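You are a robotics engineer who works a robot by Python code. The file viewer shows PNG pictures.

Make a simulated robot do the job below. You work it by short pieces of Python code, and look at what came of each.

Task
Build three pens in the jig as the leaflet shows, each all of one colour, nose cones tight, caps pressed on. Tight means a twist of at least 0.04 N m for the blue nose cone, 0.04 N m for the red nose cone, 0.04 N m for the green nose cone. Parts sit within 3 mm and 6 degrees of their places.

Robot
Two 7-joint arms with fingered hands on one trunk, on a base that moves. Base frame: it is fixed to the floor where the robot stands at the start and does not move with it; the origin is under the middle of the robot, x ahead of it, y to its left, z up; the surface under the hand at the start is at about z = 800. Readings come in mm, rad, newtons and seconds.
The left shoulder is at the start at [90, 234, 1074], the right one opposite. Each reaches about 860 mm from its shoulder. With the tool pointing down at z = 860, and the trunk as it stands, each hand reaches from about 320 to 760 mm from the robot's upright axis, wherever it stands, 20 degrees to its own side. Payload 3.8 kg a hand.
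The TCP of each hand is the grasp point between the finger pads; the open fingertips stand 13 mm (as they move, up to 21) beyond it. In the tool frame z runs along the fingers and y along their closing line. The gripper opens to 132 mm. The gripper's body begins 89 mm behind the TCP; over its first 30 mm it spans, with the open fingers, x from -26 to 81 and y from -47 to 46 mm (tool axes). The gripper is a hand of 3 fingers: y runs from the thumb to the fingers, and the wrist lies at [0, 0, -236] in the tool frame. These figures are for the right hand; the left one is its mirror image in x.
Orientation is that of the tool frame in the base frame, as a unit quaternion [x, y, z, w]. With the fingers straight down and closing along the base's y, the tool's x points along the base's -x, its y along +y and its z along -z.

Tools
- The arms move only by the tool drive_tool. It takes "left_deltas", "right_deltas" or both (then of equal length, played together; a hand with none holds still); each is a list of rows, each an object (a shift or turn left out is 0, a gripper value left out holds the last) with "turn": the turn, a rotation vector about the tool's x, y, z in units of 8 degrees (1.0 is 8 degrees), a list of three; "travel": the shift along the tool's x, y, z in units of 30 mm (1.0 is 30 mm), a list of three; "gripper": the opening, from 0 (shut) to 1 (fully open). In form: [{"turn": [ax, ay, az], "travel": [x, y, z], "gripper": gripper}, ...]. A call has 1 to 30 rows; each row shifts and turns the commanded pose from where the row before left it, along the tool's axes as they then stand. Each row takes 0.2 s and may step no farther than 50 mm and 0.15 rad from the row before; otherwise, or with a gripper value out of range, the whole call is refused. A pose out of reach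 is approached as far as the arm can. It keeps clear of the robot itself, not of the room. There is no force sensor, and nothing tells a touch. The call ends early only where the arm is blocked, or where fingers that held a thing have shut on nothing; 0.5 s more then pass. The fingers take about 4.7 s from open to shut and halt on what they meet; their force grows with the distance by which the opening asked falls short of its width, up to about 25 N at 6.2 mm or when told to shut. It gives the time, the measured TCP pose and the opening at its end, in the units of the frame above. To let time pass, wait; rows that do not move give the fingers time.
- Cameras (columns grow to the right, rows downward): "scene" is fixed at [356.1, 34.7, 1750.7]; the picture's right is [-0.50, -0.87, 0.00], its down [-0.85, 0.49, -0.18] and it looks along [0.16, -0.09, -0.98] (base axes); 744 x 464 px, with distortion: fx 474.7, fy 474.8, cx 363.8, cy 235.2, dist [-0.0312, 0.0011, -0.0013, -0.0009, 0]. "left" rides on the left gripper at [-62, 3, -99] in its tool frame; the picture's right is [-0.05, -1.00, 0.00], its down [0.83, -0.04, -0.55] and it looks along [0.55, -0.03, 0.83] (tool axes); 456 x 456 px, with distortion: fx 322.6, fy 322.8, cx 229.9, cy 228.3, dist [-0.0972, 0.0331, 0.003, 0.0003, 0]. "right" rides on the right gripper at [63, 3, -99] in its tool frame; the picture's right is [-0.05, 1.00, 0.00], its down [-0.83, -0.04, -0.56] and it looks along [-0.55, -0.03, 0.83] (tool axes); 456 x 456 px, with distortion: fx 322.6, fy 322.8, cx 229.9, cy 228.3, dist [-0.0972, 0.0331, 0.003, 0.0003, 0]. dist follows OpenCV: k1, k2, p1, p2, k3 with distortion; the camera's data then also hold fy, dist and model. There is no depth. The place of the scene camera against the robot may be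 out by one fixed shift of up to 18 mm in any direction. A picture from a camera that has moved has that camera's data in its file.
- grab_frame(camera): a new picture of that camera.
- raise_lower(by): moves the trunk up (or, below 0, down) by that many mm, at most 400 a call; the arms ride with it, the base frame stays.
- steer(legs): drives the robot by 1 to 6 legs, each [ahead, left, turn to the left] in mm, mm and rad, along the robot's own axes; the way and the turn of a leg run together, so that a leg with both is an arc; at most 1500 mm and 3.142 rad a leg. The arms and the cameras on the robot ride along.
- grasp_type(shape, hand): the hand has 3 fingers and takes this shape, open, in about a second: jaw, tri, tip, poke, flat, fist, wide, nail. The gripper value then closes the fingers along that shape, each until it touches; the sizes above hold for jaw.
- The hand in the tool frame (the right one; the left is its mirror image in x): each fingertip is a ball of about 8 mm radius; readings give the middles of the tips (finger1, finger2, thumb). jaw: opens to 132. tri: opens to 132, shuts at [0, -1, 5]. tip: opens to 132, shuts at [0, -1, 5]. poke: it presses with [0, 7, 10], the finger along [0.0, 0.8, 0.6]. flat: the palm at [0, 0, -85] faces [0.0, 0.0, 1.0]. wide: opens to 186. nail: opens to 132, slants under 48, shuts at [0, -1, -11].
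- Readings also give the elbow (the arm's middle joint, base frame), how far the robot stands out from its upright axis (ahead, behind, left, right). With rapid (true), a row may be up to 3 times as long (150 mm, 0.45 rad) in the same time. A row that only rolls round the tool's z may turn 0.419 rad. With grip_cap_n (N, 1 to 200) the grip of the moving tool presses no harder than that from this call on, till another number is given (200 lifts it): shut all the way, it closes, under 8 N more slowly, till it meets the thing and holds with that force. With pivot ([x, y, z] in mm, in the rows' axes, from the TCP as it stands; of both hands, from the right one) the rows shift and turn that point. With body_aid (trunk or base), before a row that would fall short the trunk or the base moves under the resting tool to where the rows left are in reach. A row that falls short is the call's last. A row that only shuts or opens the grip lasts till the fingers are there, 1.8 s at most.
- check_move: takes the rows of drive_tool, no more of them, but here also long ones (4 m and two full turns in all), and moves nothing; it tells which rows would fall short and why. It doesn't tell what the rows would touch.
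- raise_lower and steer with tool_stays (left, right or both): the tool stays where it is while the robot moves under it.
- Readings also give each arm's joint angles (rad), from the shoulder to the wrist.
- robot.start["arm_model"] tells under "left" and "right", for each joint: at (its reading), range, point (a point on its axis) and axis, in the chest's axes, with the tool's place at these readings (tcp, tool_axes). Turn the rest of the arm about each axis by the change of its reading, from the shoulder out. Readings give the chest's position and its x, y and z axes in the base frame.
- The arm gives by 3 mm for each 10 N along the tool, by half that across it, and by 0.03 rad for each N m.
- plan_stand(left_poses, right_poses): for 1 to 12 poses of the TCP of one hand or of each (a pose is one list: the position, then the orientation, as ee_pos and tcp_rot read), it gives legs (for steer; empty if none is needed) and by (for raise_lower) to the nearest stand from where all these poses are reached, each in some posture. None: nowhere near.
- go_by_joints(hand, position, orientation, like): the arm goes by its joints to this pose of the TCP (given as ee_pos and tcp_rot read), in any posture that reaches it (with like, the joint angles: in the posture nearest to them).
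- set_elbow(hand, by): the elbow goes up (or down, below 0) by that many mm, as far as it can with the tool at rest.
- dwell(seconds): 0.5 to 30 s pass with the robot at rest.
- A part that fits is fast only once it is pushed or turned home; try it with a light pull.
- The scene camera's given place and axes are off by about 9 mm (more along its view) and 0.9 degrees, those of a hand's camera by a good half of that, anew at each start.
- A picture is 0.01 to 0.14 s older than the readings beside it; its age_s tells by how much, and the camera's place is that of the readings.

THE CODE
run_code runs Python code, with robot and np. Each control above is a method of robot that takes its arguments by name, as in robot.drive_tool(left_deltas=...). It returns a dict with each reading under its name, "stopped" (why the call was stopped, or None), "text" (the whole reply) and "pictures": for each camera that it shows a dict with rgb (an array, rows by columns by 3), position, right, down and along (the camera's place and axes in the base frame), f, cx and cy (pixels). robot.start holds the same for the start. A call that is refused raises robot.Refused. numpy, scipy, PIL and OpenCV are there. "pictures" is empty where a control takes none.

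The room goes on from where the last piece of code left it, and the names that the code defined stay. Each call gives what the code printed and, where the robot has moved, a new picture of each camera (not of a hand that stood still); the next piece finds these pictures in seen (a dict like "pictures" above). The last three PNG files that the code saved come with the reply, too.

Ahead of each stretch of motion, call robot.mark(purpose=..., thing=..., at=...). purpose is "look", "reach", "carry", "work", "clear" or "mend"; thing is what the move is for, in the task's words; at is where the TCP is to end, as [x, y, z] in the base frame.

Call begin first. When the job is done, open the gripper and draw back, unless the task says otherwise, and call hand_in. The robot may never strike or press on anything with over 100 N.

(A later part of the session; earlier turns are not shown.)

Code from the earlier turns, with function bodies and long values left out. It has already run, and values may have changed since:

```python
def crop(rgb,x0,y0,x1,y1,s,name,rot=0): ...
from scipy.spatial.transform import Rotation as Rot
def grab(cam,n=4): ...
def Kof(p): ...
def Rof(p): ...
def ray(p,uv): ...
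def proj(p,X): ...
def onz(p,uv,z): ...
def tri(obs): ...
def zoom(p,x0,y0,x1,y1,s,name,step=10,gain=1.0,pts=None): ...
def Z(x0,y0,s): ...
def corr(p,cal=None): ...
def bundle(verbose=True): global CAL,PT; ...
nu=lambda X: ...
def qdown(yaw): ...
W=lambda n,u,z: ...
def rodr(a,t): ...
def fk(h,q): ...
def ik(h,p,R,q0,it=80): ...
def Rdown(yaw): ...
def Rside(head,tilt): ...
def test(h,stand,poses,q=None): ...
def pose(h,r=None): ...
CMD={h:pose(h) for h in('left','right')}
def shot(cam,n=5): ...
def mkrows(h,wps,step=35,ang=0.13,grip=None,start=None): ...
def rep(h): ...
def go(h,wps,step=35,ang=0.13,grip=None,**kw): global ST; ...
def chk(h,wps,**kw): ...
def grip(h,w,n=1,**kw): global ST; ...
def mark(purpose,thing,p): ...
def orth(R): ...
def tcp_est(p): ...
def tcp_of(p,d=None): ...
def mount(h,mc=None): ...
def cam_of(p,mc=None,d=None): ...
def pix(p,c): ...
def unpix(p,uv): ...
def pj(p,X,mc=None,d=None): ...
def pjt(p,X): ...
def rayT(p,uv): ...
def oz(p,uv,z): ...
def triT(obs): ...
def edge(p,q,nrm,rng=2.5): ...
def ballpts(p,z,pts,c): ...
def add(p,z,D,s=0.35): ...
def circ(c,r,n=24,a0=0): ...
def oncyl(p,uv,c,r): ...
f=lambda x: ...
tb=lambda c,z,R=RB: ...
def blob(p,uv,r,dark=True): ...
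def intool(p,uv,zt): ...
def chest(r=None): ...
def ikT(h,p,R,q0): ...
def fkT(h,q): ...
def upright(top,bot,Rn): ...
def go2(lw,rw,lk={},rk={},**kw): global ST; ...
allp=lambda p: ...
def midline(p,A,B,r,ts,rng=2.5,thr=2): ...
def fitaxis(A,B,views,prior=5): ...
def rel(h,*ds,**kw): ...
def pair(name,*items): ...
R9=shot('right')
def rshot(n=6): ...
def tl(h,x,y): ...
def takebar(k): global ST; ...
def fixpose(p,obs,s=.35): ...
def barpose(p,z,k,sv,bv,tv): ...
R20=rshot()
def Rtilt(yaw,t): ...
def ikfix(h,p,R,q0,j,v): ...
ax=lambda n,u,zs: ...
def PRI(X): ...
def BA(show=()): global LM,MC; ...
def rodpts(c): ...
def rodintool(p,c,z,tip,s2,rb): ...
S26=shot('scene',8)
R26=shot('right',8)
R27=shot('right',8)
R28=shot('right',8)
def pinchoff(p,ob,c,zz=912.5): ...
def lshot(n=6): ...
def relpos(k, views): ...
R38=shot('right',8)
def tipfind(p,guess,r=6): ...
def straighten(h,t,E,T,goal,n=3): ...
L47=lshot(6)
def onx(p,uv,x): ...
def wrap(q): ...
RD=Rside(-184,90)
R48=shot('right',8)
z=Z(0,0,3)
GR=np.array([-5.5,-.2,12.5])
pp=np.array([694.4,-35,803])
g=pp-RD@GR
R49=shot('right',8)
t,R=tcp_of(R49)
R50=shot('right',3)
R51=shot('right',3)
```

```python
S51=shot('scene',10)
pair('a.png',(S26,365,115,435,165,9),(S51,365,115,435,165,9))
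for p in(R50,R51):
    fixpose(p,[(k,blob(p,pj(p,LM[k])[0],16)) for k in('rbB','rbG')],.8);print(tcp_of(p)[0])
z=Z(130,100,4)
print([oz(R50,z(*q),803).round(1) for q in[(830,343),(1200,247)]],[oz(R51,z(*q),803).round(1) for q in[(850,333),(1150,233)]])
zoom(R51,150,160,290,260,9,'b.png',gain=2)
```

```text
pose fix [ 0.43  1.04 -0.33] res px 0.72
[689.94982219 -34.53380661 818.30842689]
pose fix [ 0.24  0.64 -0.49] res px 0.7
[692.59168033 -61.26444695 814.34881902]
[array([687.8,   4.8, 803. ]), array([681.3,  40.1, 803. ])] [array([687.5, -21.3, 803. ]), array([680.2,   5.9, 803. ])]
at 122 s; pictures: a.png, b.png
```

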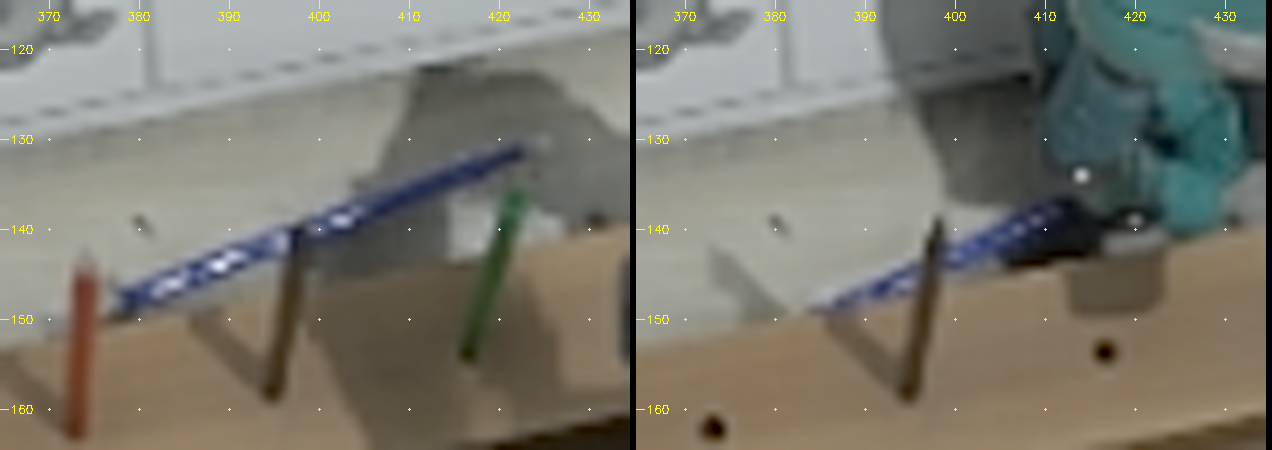

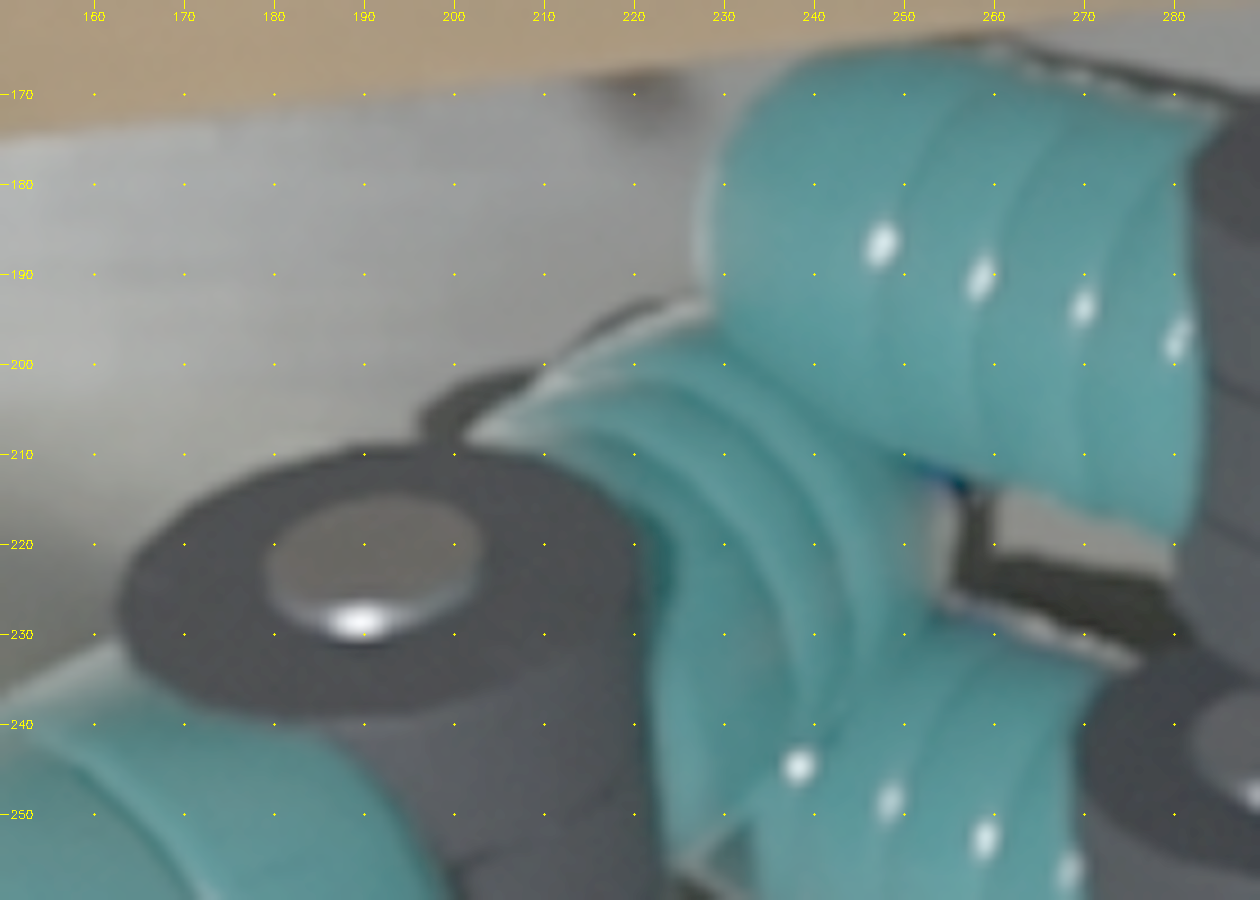

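```python
rel('right',(1,0,8,2),(2,0,30,2))
R52=shot('right',8)
fixpose(R52,[(k,blob(R52,pj(R52,LM[k])[0],13)) for k in('rbB','rbG')],.8);print(tcp_of(R52)[0])
zoom(R52,60,40,456,260,3,'a.png',step=20,gain=1.6)
```

```text
right t 123.7 pos [695.8 -62.5 852.6] err [ 0.9 -3.1  0.3] rot err deg [-0.11 -0.01  0.28] w 0.4 q [2.208, 0.55, -1.682, 1.012, -1.222, 1.396, 2.519] tips [[12.5, 4.8, 4.9], [-12.5, 1.6, 3.3], [0.1, -2.7, 2.5]] stopped None
pose fix [-0.13  1.35 -0.07] res px 0.45
[695.6821215  -61.60362438 851.9748991 ]
at 125 s; pictures: scene, right, a.png
```

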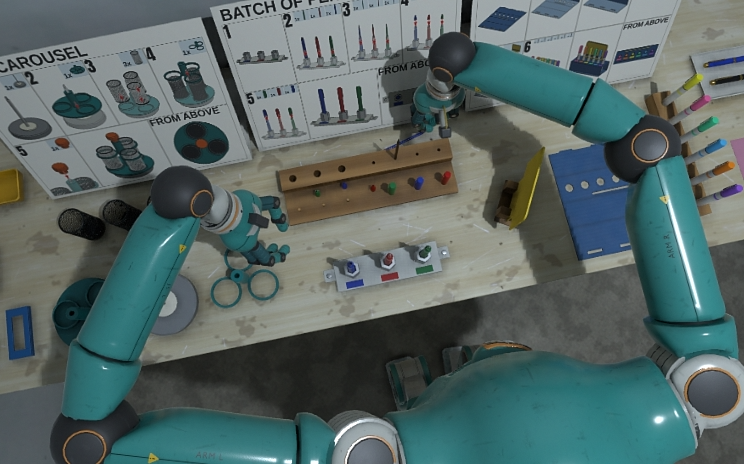

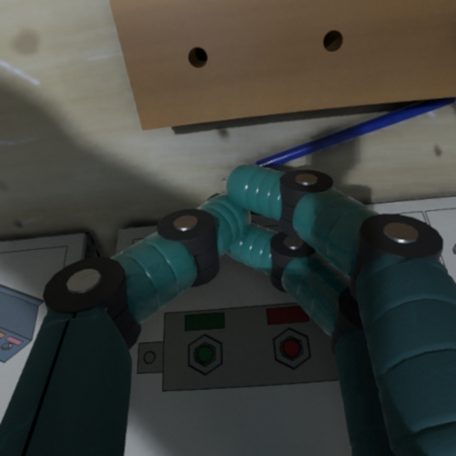

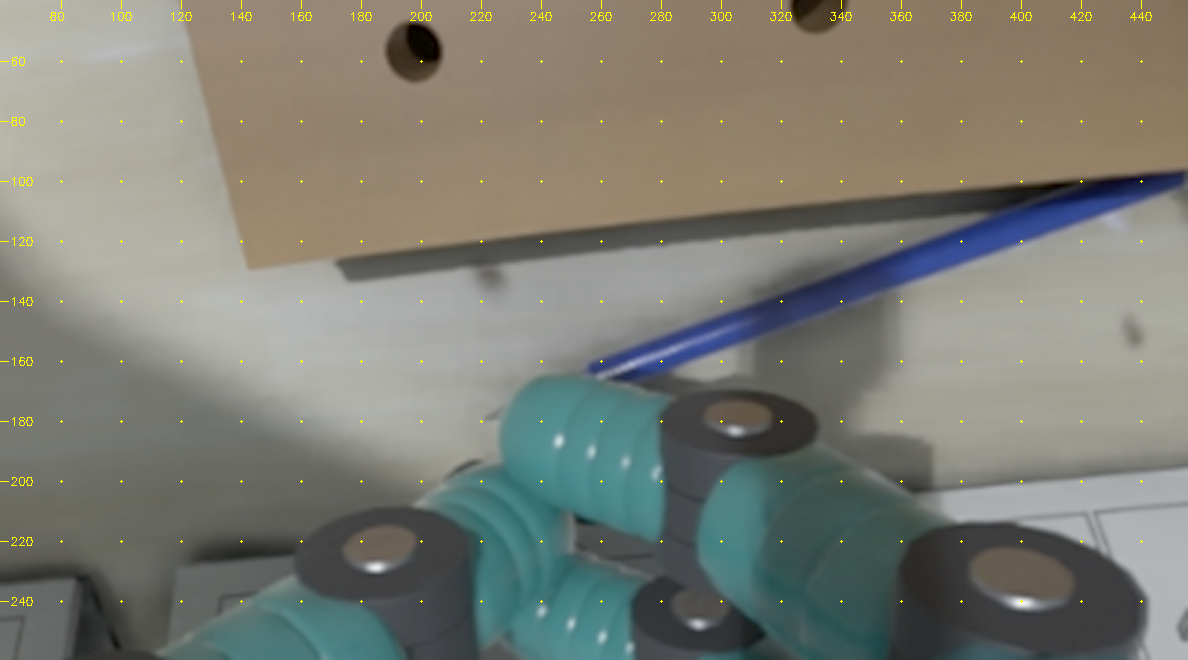

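```python
z=Z(60,40,3)
print([oz(R52,z(*q),803).round(1) for q in[(485,418),(590,375),(800,298),(1030,215)]])
pair('a.png',(L47,185,335,290,456,7,{'gain':1.8}),(R9,150,25,245,95,7,{'gain':1.8}))
pair('b.png',(R20,185,140,280,200,7,{'gain':1.8}),(S26,435,108,485,155,12,{'gain':1.5}))
```

```text
[array([700.9, -70. , 803. ]), array([695.4, -52. , 803. ]), array([686.2, -18.4, 803. ]), array([676.6,  16.4, 803. ])]
at 125 s; pictures: a.png, b.png
```

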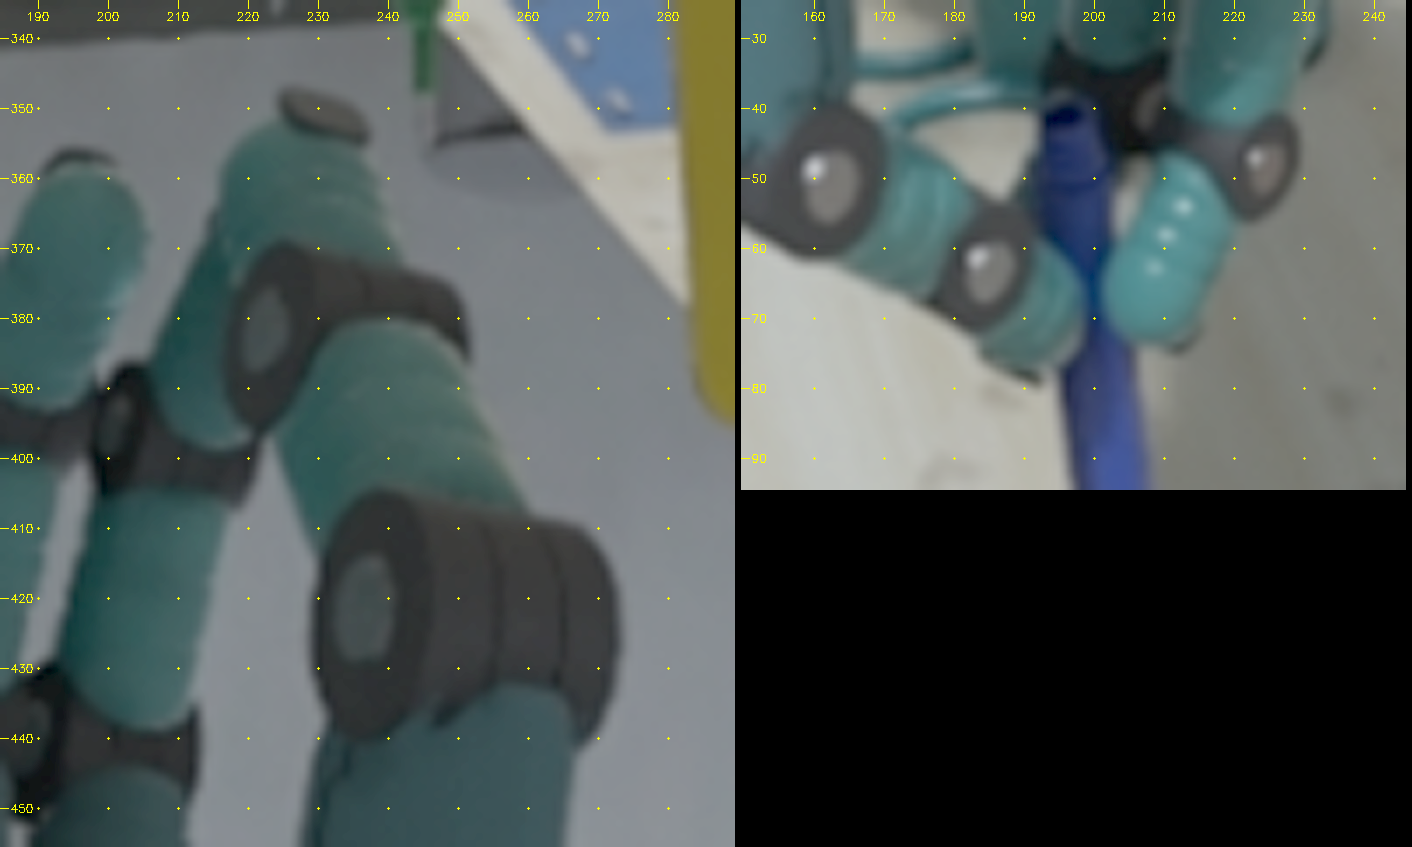

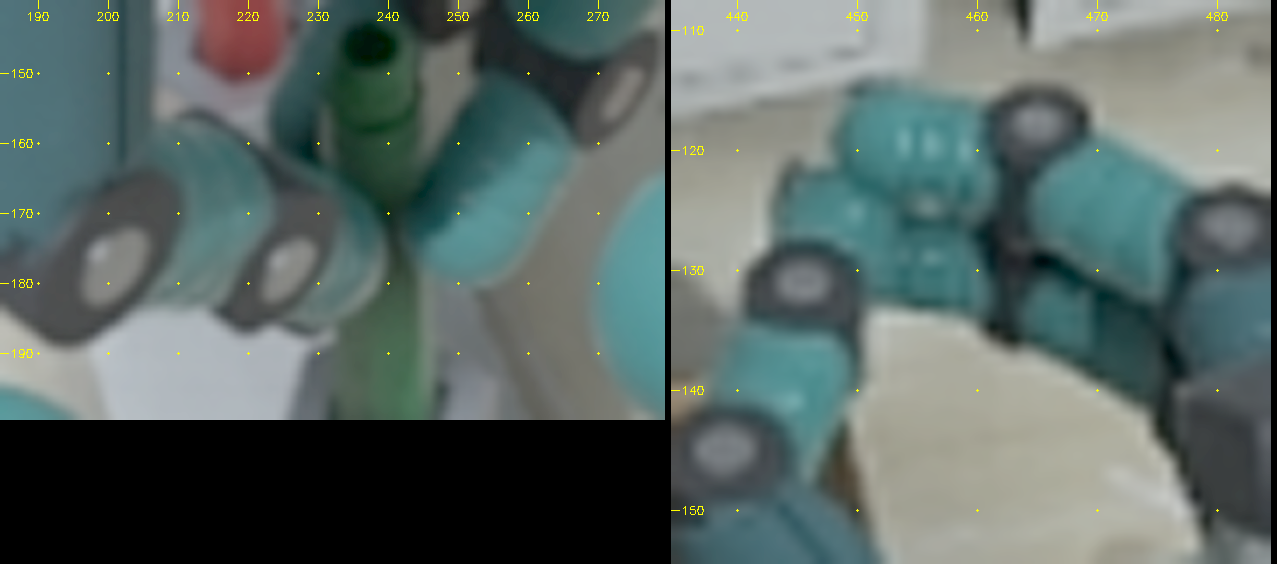

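```python
RD=Rside(-202,90);t=tcp_of(R52)[0];CMD['right']=(t,CMD['right'][1])
pp=np.array([693.3+1.7,-44.3,803]);g=pp-RD@np.array([-6,-.4,11.3]);print(g)
mark('mend','blue refill',g)
wp=[(g+[0,0,38],RD,{'n':6})]
chk('right',wp+[(g,None),(g+[0,-150,0],None,{'step':200})])
go('right',wp,grip=6)
go('right',[(g+[0,0,9],RD,{'n':4})])
R53=shot('right',8)
fixpose(R53,[(k,blob(R53,pj(R53,LM[k])[0],16)) for k in('rbB','rbG')],.8);t,R=tcp_of(R53);print(t,t-CMD['right'][0])
print('rod in tool',[(R.T@(np.array(X)-t)).round(1) for X in[(695.4,-52,803),(693.3,-44.3,803),(686.2,-18.4,803)]])
zoom(R53,60,60,456,300,3,'a.png',step=20,gain=1.6,pts=pj(R53,[(700.9,-70,803),(695.4,-52,803),(686.2,-18.4,803),(676.6,16.4,803)]))
```

```text
[689.58673951 -41.6814869  814.3       ]
9 every row is in reach
right fingertips at the last pose, as now bent (base frame): [[586.0, -392.0, 810.0], [602.0, -409.0, 811.0], [589.0, -406.0, 812.0]]
right t 126.2 pos [690.  -41.  853.2] err [0.4 0.7 0.9] rot err deg [0.   0.11 0.27] w 7.0 q [2.227, 0.503, -1.7, 0.986, -1.196, 1.393, 2.852] tips [[12.0, 11.4, 4.8], [-11.6, 12.2, 6.3], [0.5, -12.6, 3.3]] stopped None
right t 127.5 pos [688.1 -41.2 822.8] err [-1.4  0.5 -0.5] rot err deg [0.01 0.23 0.27] w 6.8 q [2.185, 0.489, -1.714, 0.993, -1.216, 1.347, 2.859] tips [[12.0, 11.4, 4.8], [-12.5, 10.9, 5.8], [0.5, -12.6, 3.3]] stopped None
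pose fix [ 1.72 -0.14  0.81] res px 0.68
[689.5694655  -41.32159483 823.49539147] [-0.01727401  0.35989207  0.19539147]
rod in tool [array([-9.5, -7.7, 20.5]), array([-4.6, -1.3, 20.5]), array([11.5, 20.1, 20.5])]
at 127 s; pictures: scene, right, a.png
```

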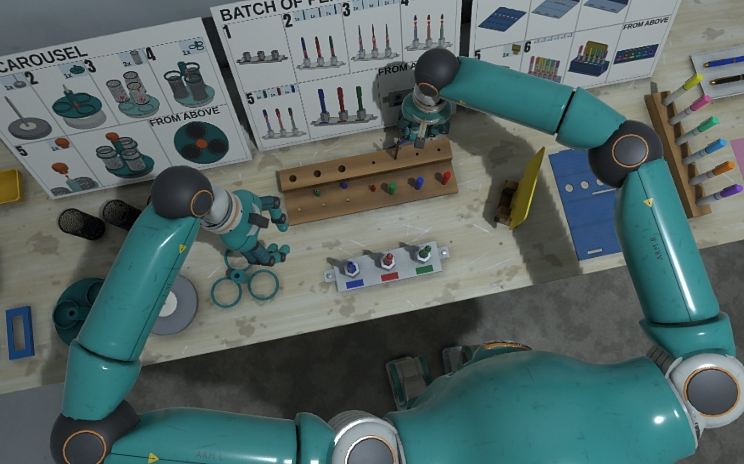

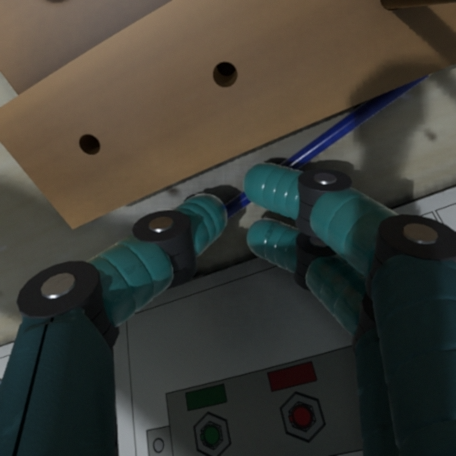

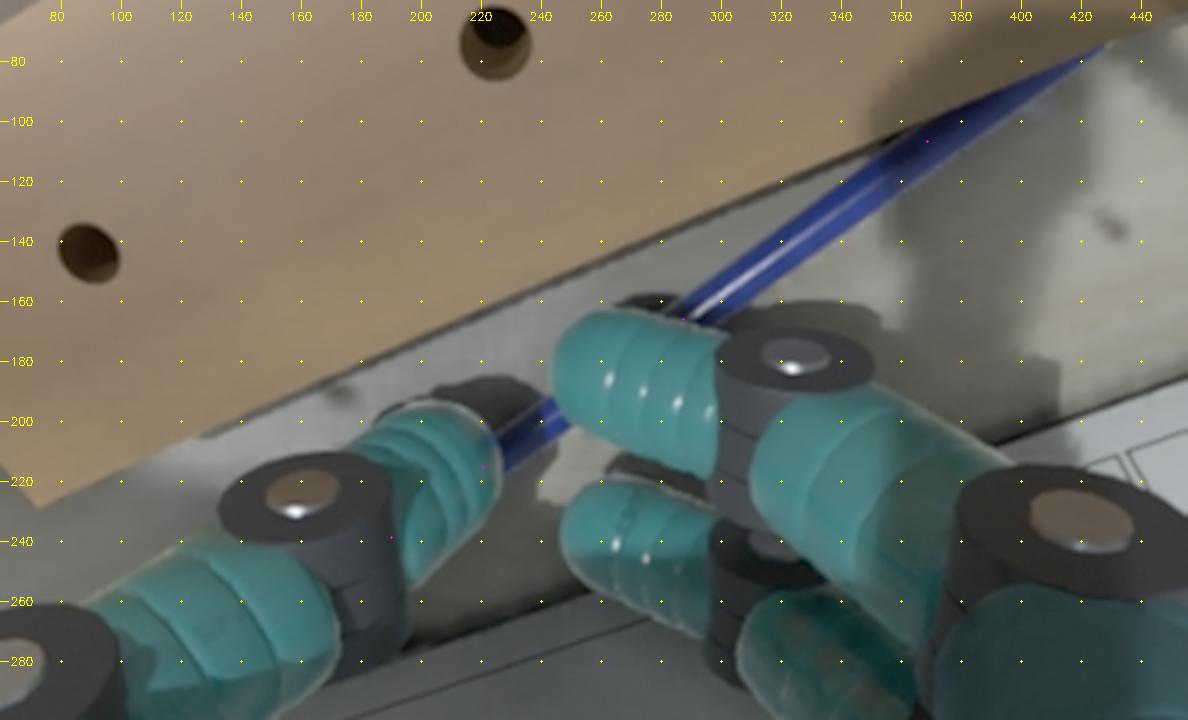

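```python
RD=Rside(-198.5,90);g=np.array([693.3,-44.3,803])-RD@np.array([-6.7,-.5,11.7]);print(g)
go('right',[(g+[0,0,7],RD,{'n':2}),(g,RD,{'n':3})])
R54=shot('right',8)
fixpose(R54,[(k,blob(R54,pj(R54,LM[k])[0],17)) for k in('rbB','rbG')],.8);t,R=tcp_of(R54);print(t,t-CMD['right'][0])
print('rod in tool',[(R.T@(np.array(X)-t)).round(1) for X in[(695.4,-52,803),(693.3,-44.3,803),(686.2,-18.4,803)]])
zoom(R54,140,90,420,290,4,'a.png',step=20,gain=1.8,pts=pj(R54,[(700.9,-70,803),(695.4,-52,803),(686.2,-18.4,803),(676.6,16.4,803)]))
```

```text
[687.10488384 -41.69989697 814.7       ]
right t 128.7 pos [687.  -41.5 814.6] err [-0.1  0.2 -0.1] rot err deg [-0.23  0.23  0.18] w 6.8 q [2.171, 0.485, -1.716, 0.998, -1.229, 1.335, 2.806] tips [[12.0, 11.4, 4.8], [-12.5, 10.9, 5.8], [0.5, -12.6, 3.3]] stopped None
pose fix [1.12 0.71 0.3 ] res px 0.54
[687.68365349 -40.85568666 815.1369707 ] [0.57876965 0.84421031 0.4369707 ]
rod in tool [array([-10.9,  -8.1,  12.2]), array([-6.4, -1.4, 12.1]), array([ 8.5, 20.9, 12. ])]
at 129 s; pictures: scene, right, a.png
```

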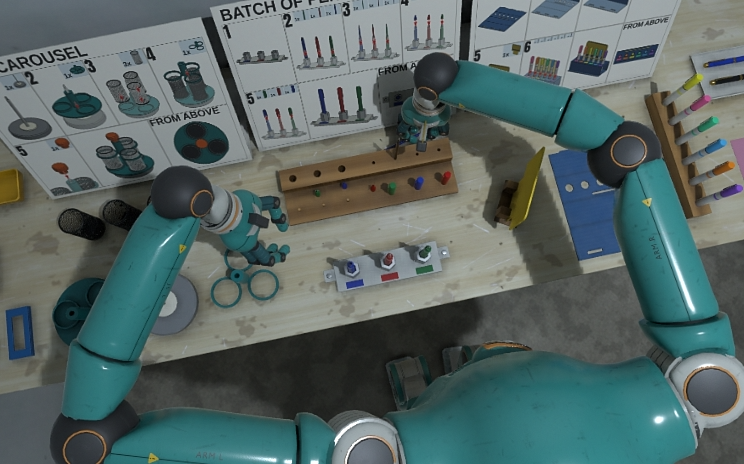

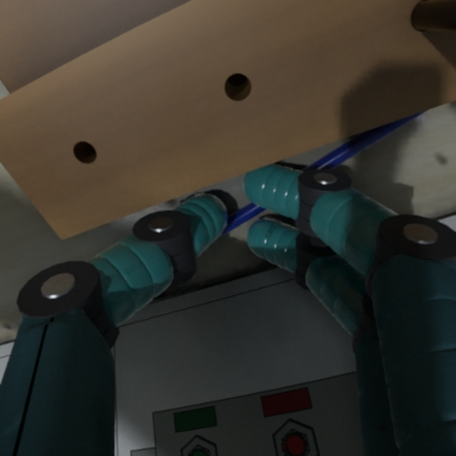

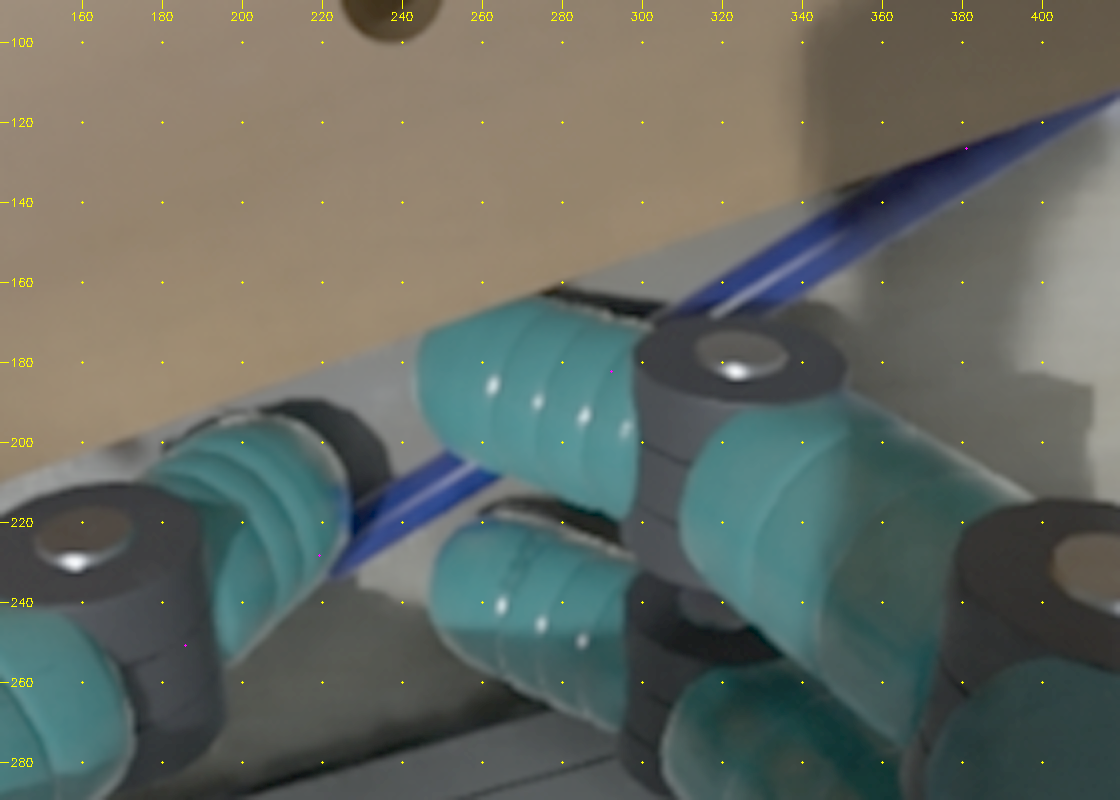

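```python
rel('right',(0,0,-1.2,1))
grip('right',0,1,grip_cap_n=4)
R55=shot('right',4)
rel('right',(2,-20,0,4))
R56=shot('right',4);S56=shot('scene',8)
pair('a.png',(R55,140,90,456,290,2,{'step':20,'gain':1.8}),(R56,140,90,456,290,2,{'step':20,'gain':1.8}))
pair('b.png',(S51,365,115,435,165,9),(S56,365,115,435,165,9))
```

```text
right t 129.2 pos [688.6 -41.2 814.6] err [1.5 0.5 1.1] rot err deg [-0.12  0.23  0.18] w 6.8 q [2.171, 0.489, -1.716, 1.002, -1.23, 1.332, 2.808] tips [[12.0, 11.4, 4.8], [-12.5, 10.9, 5.8], [0.5, -12.6, 3.3]] stopped None
right t 130.1 pos [688.6 -41.6 814.4] err [1.5 0.1 0.9] rot err deg [-0.23  0.23  0.18] w 0.3 q [2.169, 0.489, -1.716, 1.004, -1.23, 1.332, 2.808] tips [[12.0, 4.2, 4.4], [-12.7, 3.4, 5.6], [0.2, -6.3, 2.7]] stopped None
right t 131.4 pos [689.7 -61.2 815. ] err [0.6 0.5 1.5] rot err deg [-0.12  0.23  0.18] w 0.3 q [2.166, 0.543, -1.719, 1.049, -1.236, 1.325, 2.798] tips [[12.2, 3.7, 5.1], [-12.7, 3.4, 5.6], [0.2, -6.3, 2.7]] stopped None
at 131 s; pictures: scene, right, a.png, b.png
```

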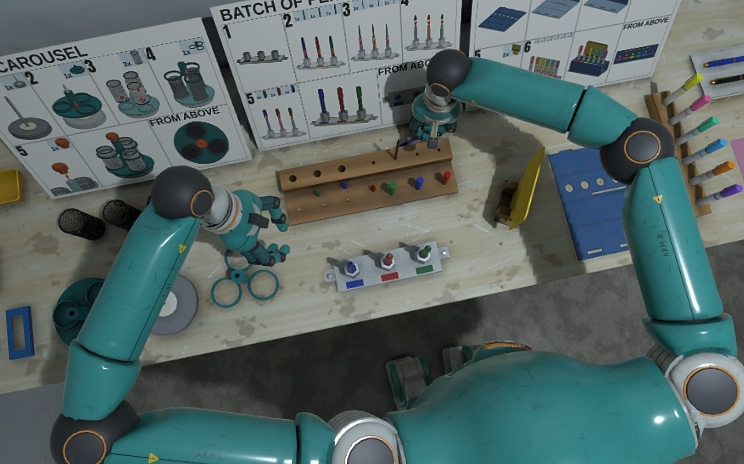

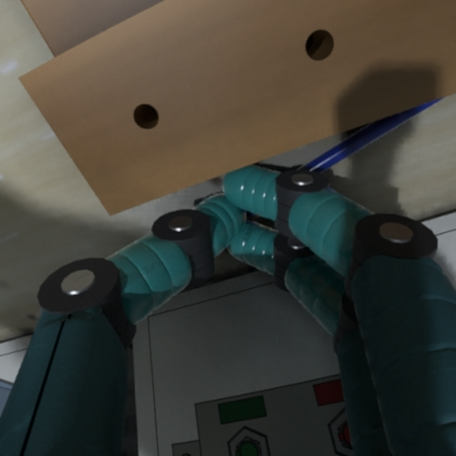

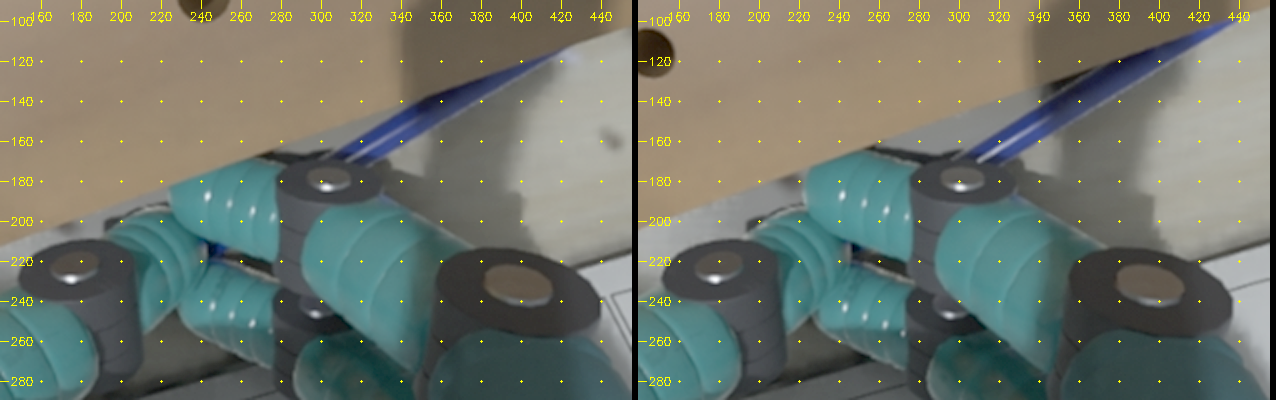

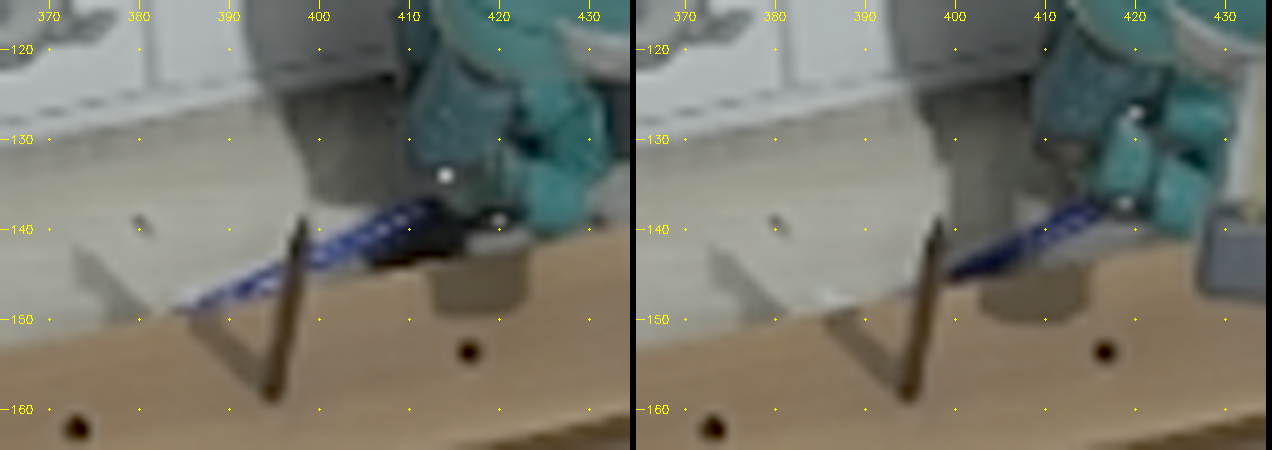

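```python
mark('mend','blue refill',(655,-235,814))
rel('right',(2,-65,0,8))
R57=shot('right',4);S57=shot('scene',8)
pair('b.png',(S57,385,100,485,165,9))
```

```text
right t 133.5 pos [ 691.6 -125.1  816. ] err [0.5 1.6 2.5] rot err deg [-0.12  0.23  0.18] w 0.3 q [2.168, 0.71, -1.766, 1.187, -1.229, 1.283, 2.752] tips [[12.2, 3.7, 5.1], [-11.5, 2.7, 4.3], [0.0, -5.2, 3.1]] stopped None
at 133 s; pictures: scene, right, b.png
```

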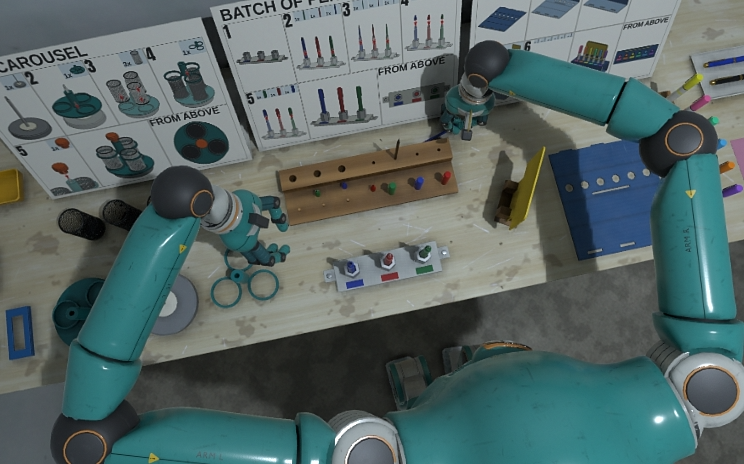

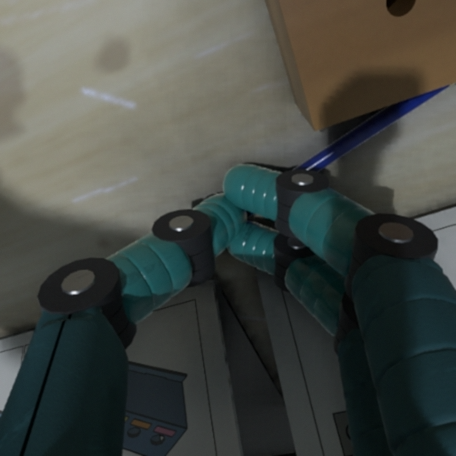

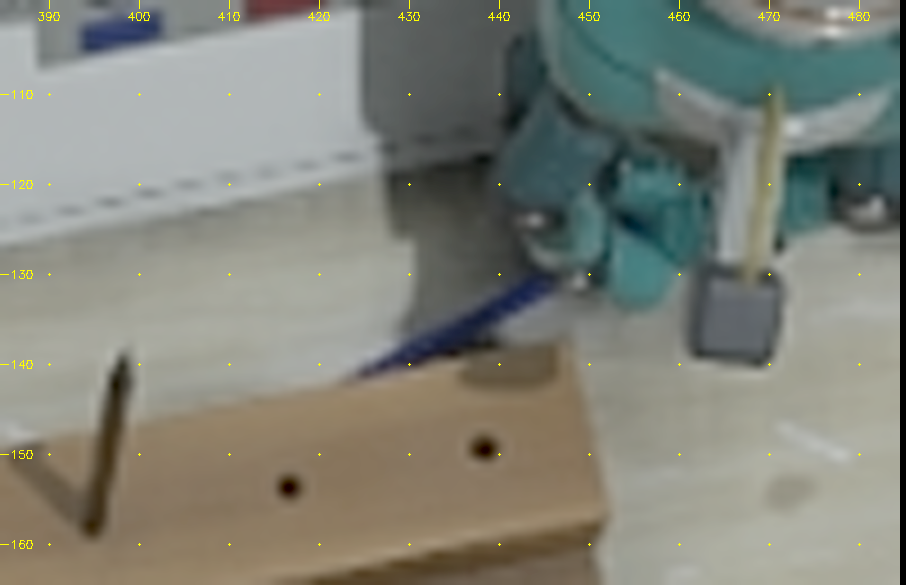

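```python
rel('right',(0,-70,0,8),(-30,-30,0,6))
R58=shot('right',4)
rel('right',(0,0,1,3),(0,0,12,2),grip=7)
go('right',[(CMD['right'][0]+[-8,14,75],None,{'n':3})])
R59=shot('right',8);S59=shot('scene',8)
pair('a.png',(S59,430,90,560,180,7))
```

```text
right t 136.7 pos [ 662.8 -227.7  814.7] err [ 1.7 -1.   1.2] rot err deg [-0.11  0.11  0.18] w 0.3 q [2.155, 1.016, -1.794, 1.477, -1.286, 1.237, 2.73] tips [[12.2, 3.7, 5.1], [-11.5, 2.7, 4.3], [0.0, -5.2, 3.1]] stopped None
right t 138.7 pos [ 659.8 -226.   828.4] err [-1.3  0.7  1.9] rot err deg [-0.12  0.23  0.18] w 6.6 q [2.176, 1.028, -1.785, 1.489, -1.276, 1.262, 2.733] tips [[13.2, 10.8, 5.2], [-12.4, 11.3, 5.0], [0.0, -12.4, 4.7]] stopped None
right t 139.9 pos [ 654.  -212.4  903.2] err [0.9 0.3 1.7] rot err deg [-0.12  0.23  0.18] w 6.3 q [2.292, 1.047, -1.73, 1.497, -1.21, 1.4, 2.754] tips [[13.2, 10.8, 5.2], [-12.4, 11.3, 5.0], [0.0, -12.4, 4.7]] stopped None
at 140 s; pictures: scene, right, a.png
```

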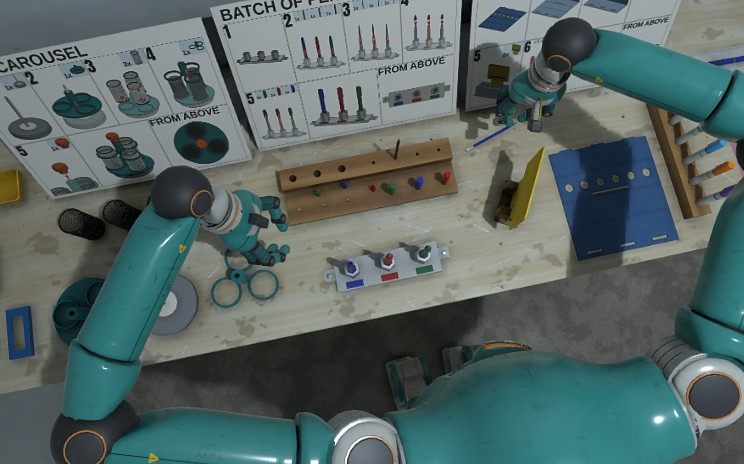

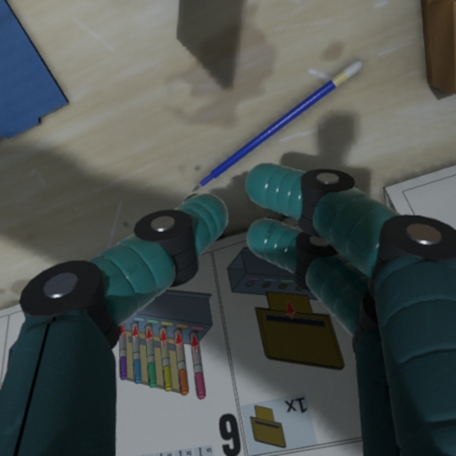

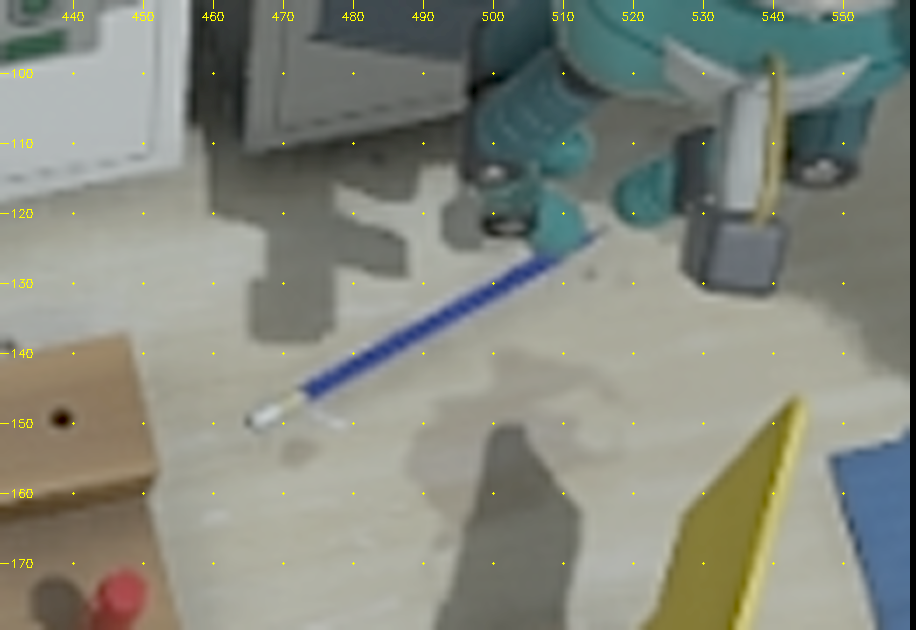

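```python
zoom(R59,180,50,375,210,6,'b.png',gain=1.4)
A=oz(R59,(200.5,184.5),803);B=oz(R59,(333,84.5),803);dirB=(B-A)/np.linalg.norm(B-A);hd=np.degrees(np.arctan2(-dirB[1],-dirB[0]));print(A,B,hd)
pp=A+dirB*30
mark('mend','blue refill',pp+[0,0,-5])
ST=robot.grasp_type(shape='nail',hand='right');rep('right')
RN=Rside(hd,90)
go('right',[(CMD['right'][0],Rside(-175,90),{'n':9}),((pp[0],pp[1],880),RN,{'n':14}),((pp[0],pp[1],850),RN,{'n':3})],grip=16)
R60=shot('right',8);S60=shot('scene',8)
zoom(R60,100,60,400,340,4,'a.png',gain=1.6,step=20)
```

```text
[ 676.71561538 -246.0741056   803.        ] [ 645.54135489 -147.63043091  803.        ] -72.42851367349415
right t 140.8 pos [ 653.9 -212.4  902.8] err [0.8 0.3 1.3] rot err deg [-0.12  0.23  0.18] w 124.6 q [2.292, 1.047, -1.73, 1.497, -1.21, 1.4, 2.754] tips [[11.8, 72.2, 5.8], [-12.2, 72.6, 6.6], [-1.0, -75.0, 4.2]] stopped None
right t 146.5 pos [ 668.4 -216.7  851.3] err [0.7 0.8 1.3] rot err deg [-0.1   0.05  0.06] w 16.4 q [2.079, 1.009, -1.569, 1.44, -1.363, 1.408, 0.55] tips [[12.3, 15.7, -10.5], [-11.8, 15.7, -11.6], [-0.4, -16.4, -11.7]] stopped None
at 147 s; pictures: scene, right, b.png, a.png
```

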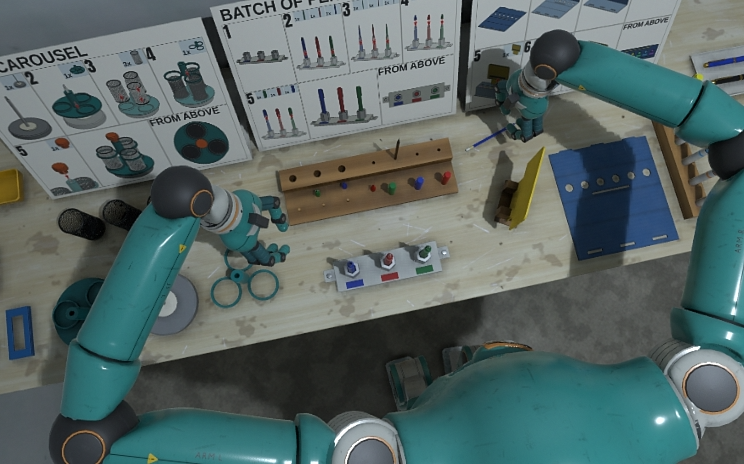

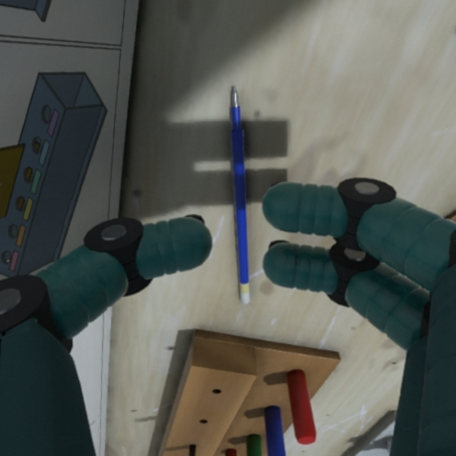

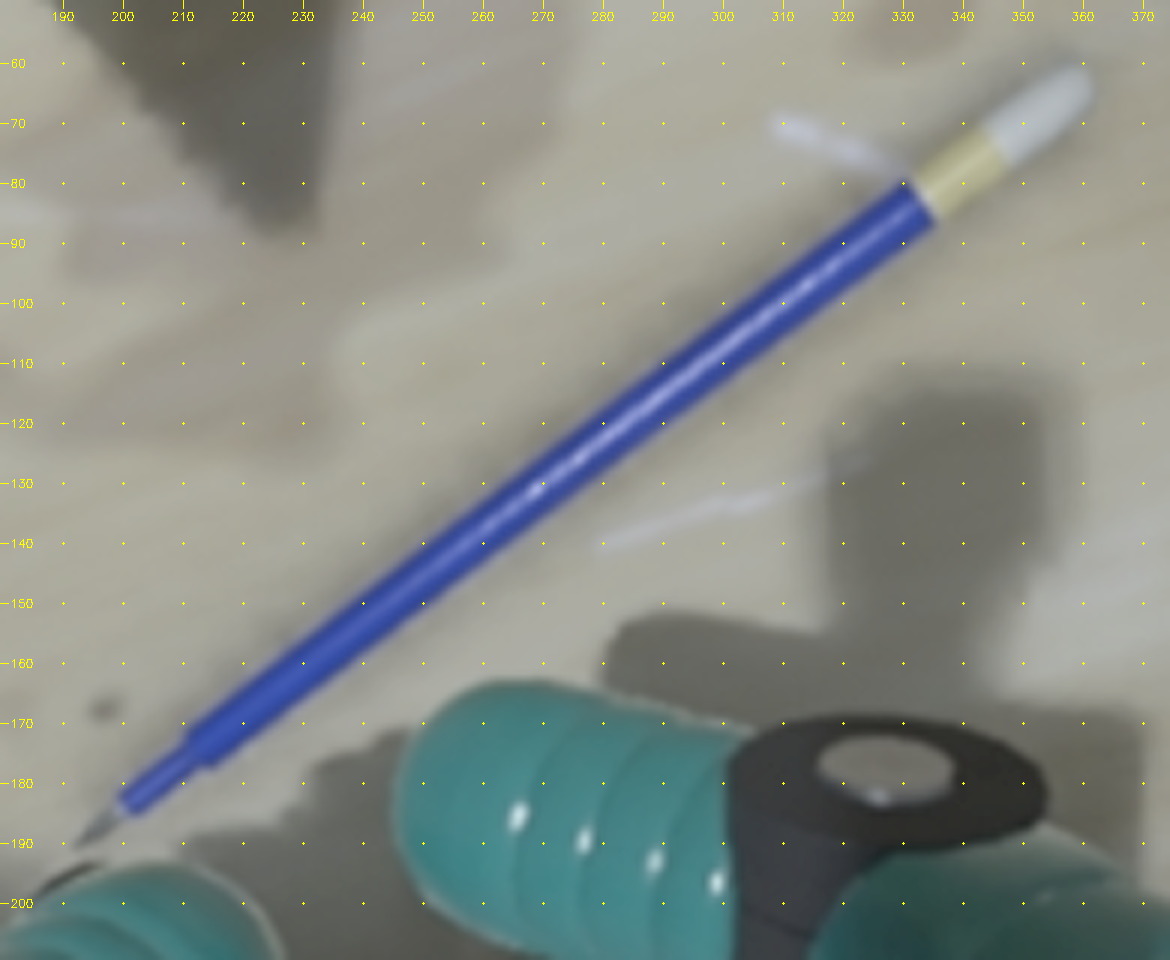

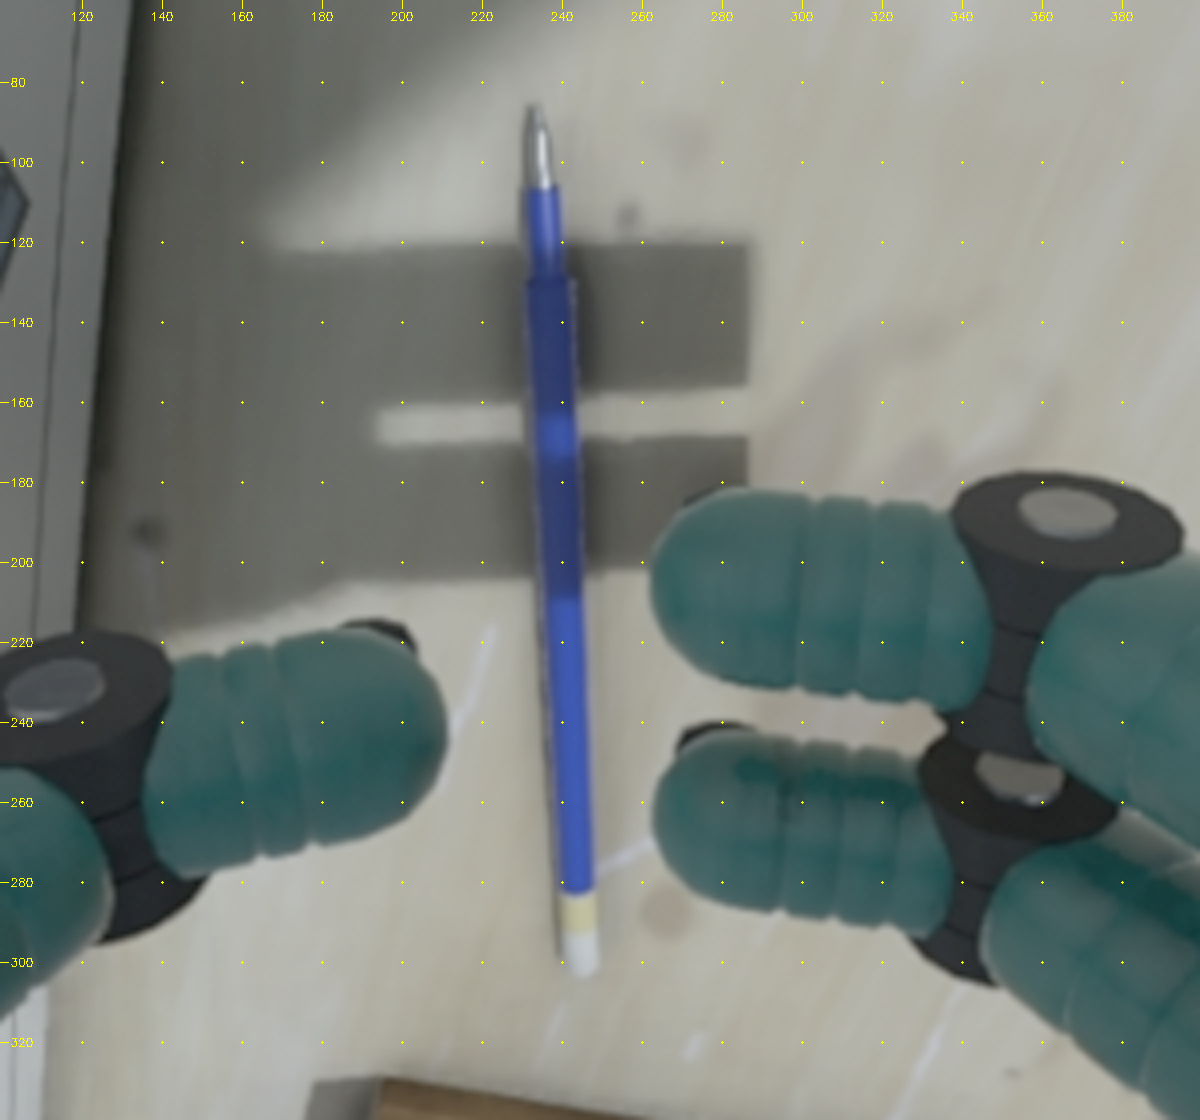

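```python
z=Z(100,60,4);z9=Z(180,50,6)
print('th d',onx(R60,z(55,690),8.7),'th m',onx(R60,(3,303),9.5),'f d',onx(R60,z(1067,512),20.7))
t,R=tcp_of(R60)
for a,b in[((542,186),(128,807)),((550,279),(197,752)),((578,895),(920,203))]:
    print(triT([(R60,z(*a)),(R59,z9(*b))]),(R.T@(oz(R60,z(*a),803)-t)).round(1))
print('leaflet foot',[oz(R60,z(*q),802).round(1) for q in[(133,5),(76,620)]],t)
```

```text
th d [  8.7 -38.5 -16.8] th m [  9.5 -56.7 -46.6] f d [ 20.7  36.1 -18.4]
(array([ 676.41719579, -245.65210755,  803.14250374]), [array([ 0., -0.]), array([0., 0.])]) [29.3  0.7 48.4]
(array([ 672.95538816, -235.75828547,  803.24102267]), [array([-0.2,  0.1]), array([-0.1, -0.1])]) [18.9  1.1 48.4]
(array([ 644.58322266, -147.84884191,  805.36529233]), [array([ 0.5, -0.3]), array([0.5, 0.4])]) [-75.9   1.1  48.2]
leaflet foot [array([ 722.8, -253.3,  802. ]), array([ 722.8, -175.5,  802. ])] [ 668.24600657 -217.32482056  851.33462121]
at 147 s; pictures: none, as the robot has not moved
```

```python
d=tl('right',1.5,1.3);dz=797.6-t[2]
rel('right',(d[0],d[1],dz+10,4),(0,0,-10,4))
R61=shot('right',4)
grip('right',0,2,grip_cap_n=5)
R62=shot('right',4)
rel('right',(0,0,16,2))
R63=shot('right',4)
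pair('a.png',(R61,190,80,300,380,4,{'step':20,'gain':1.6}),(R62,190,80,300,380,4,{'step':20,'gain':1.6}),(R63,190,80,300,380,4,{'step':20,'gain':1.6}))
```

```text
right t 148.4 pos [ 667.1 -218.9  799.3] err [0.2 0.4 3. ] rot err deg [-0.31  0.16  0.06] w 16.4 q [1.993, 0.983, -1.59, 1.435, -1.421, 1.325, 0.557] tips [[12.3, 15.7, -10.5], [-11.8, 15.7, -11.6], [-0.4, -16.4, -11.7]] stopped None
right t 149.8 pos [ 667.1 -218.9  799.6] err [0.2 0.4 3.3] rot err deg [-0.2   0.1   0.06] w 0.0 q [1.993, 0.983, -1.588, 1.435, -1.421, 1.325, 0.557] tips [[11.9, 7.0, -10.1], [-12.2, 6.5, -10.9], [0.3, -9.3, -11.9]] stopped None
right t 150.7 pos [ 667.5 -219.3  814.5] err [ 0.6 -0.   2.2] rot err deg [-0.2   0.1   0.06] w 0.0 q [2.049, 0.998, -1.62, 1.445, -1.381, 1.333, 0.553] tips [[11.9, 7.0, -10.1], [-12.2, 6.5, -10.9], [0.3, -9.3, -11.9]] stopped None
at 151 s; pictures: scene, right, a.png
```

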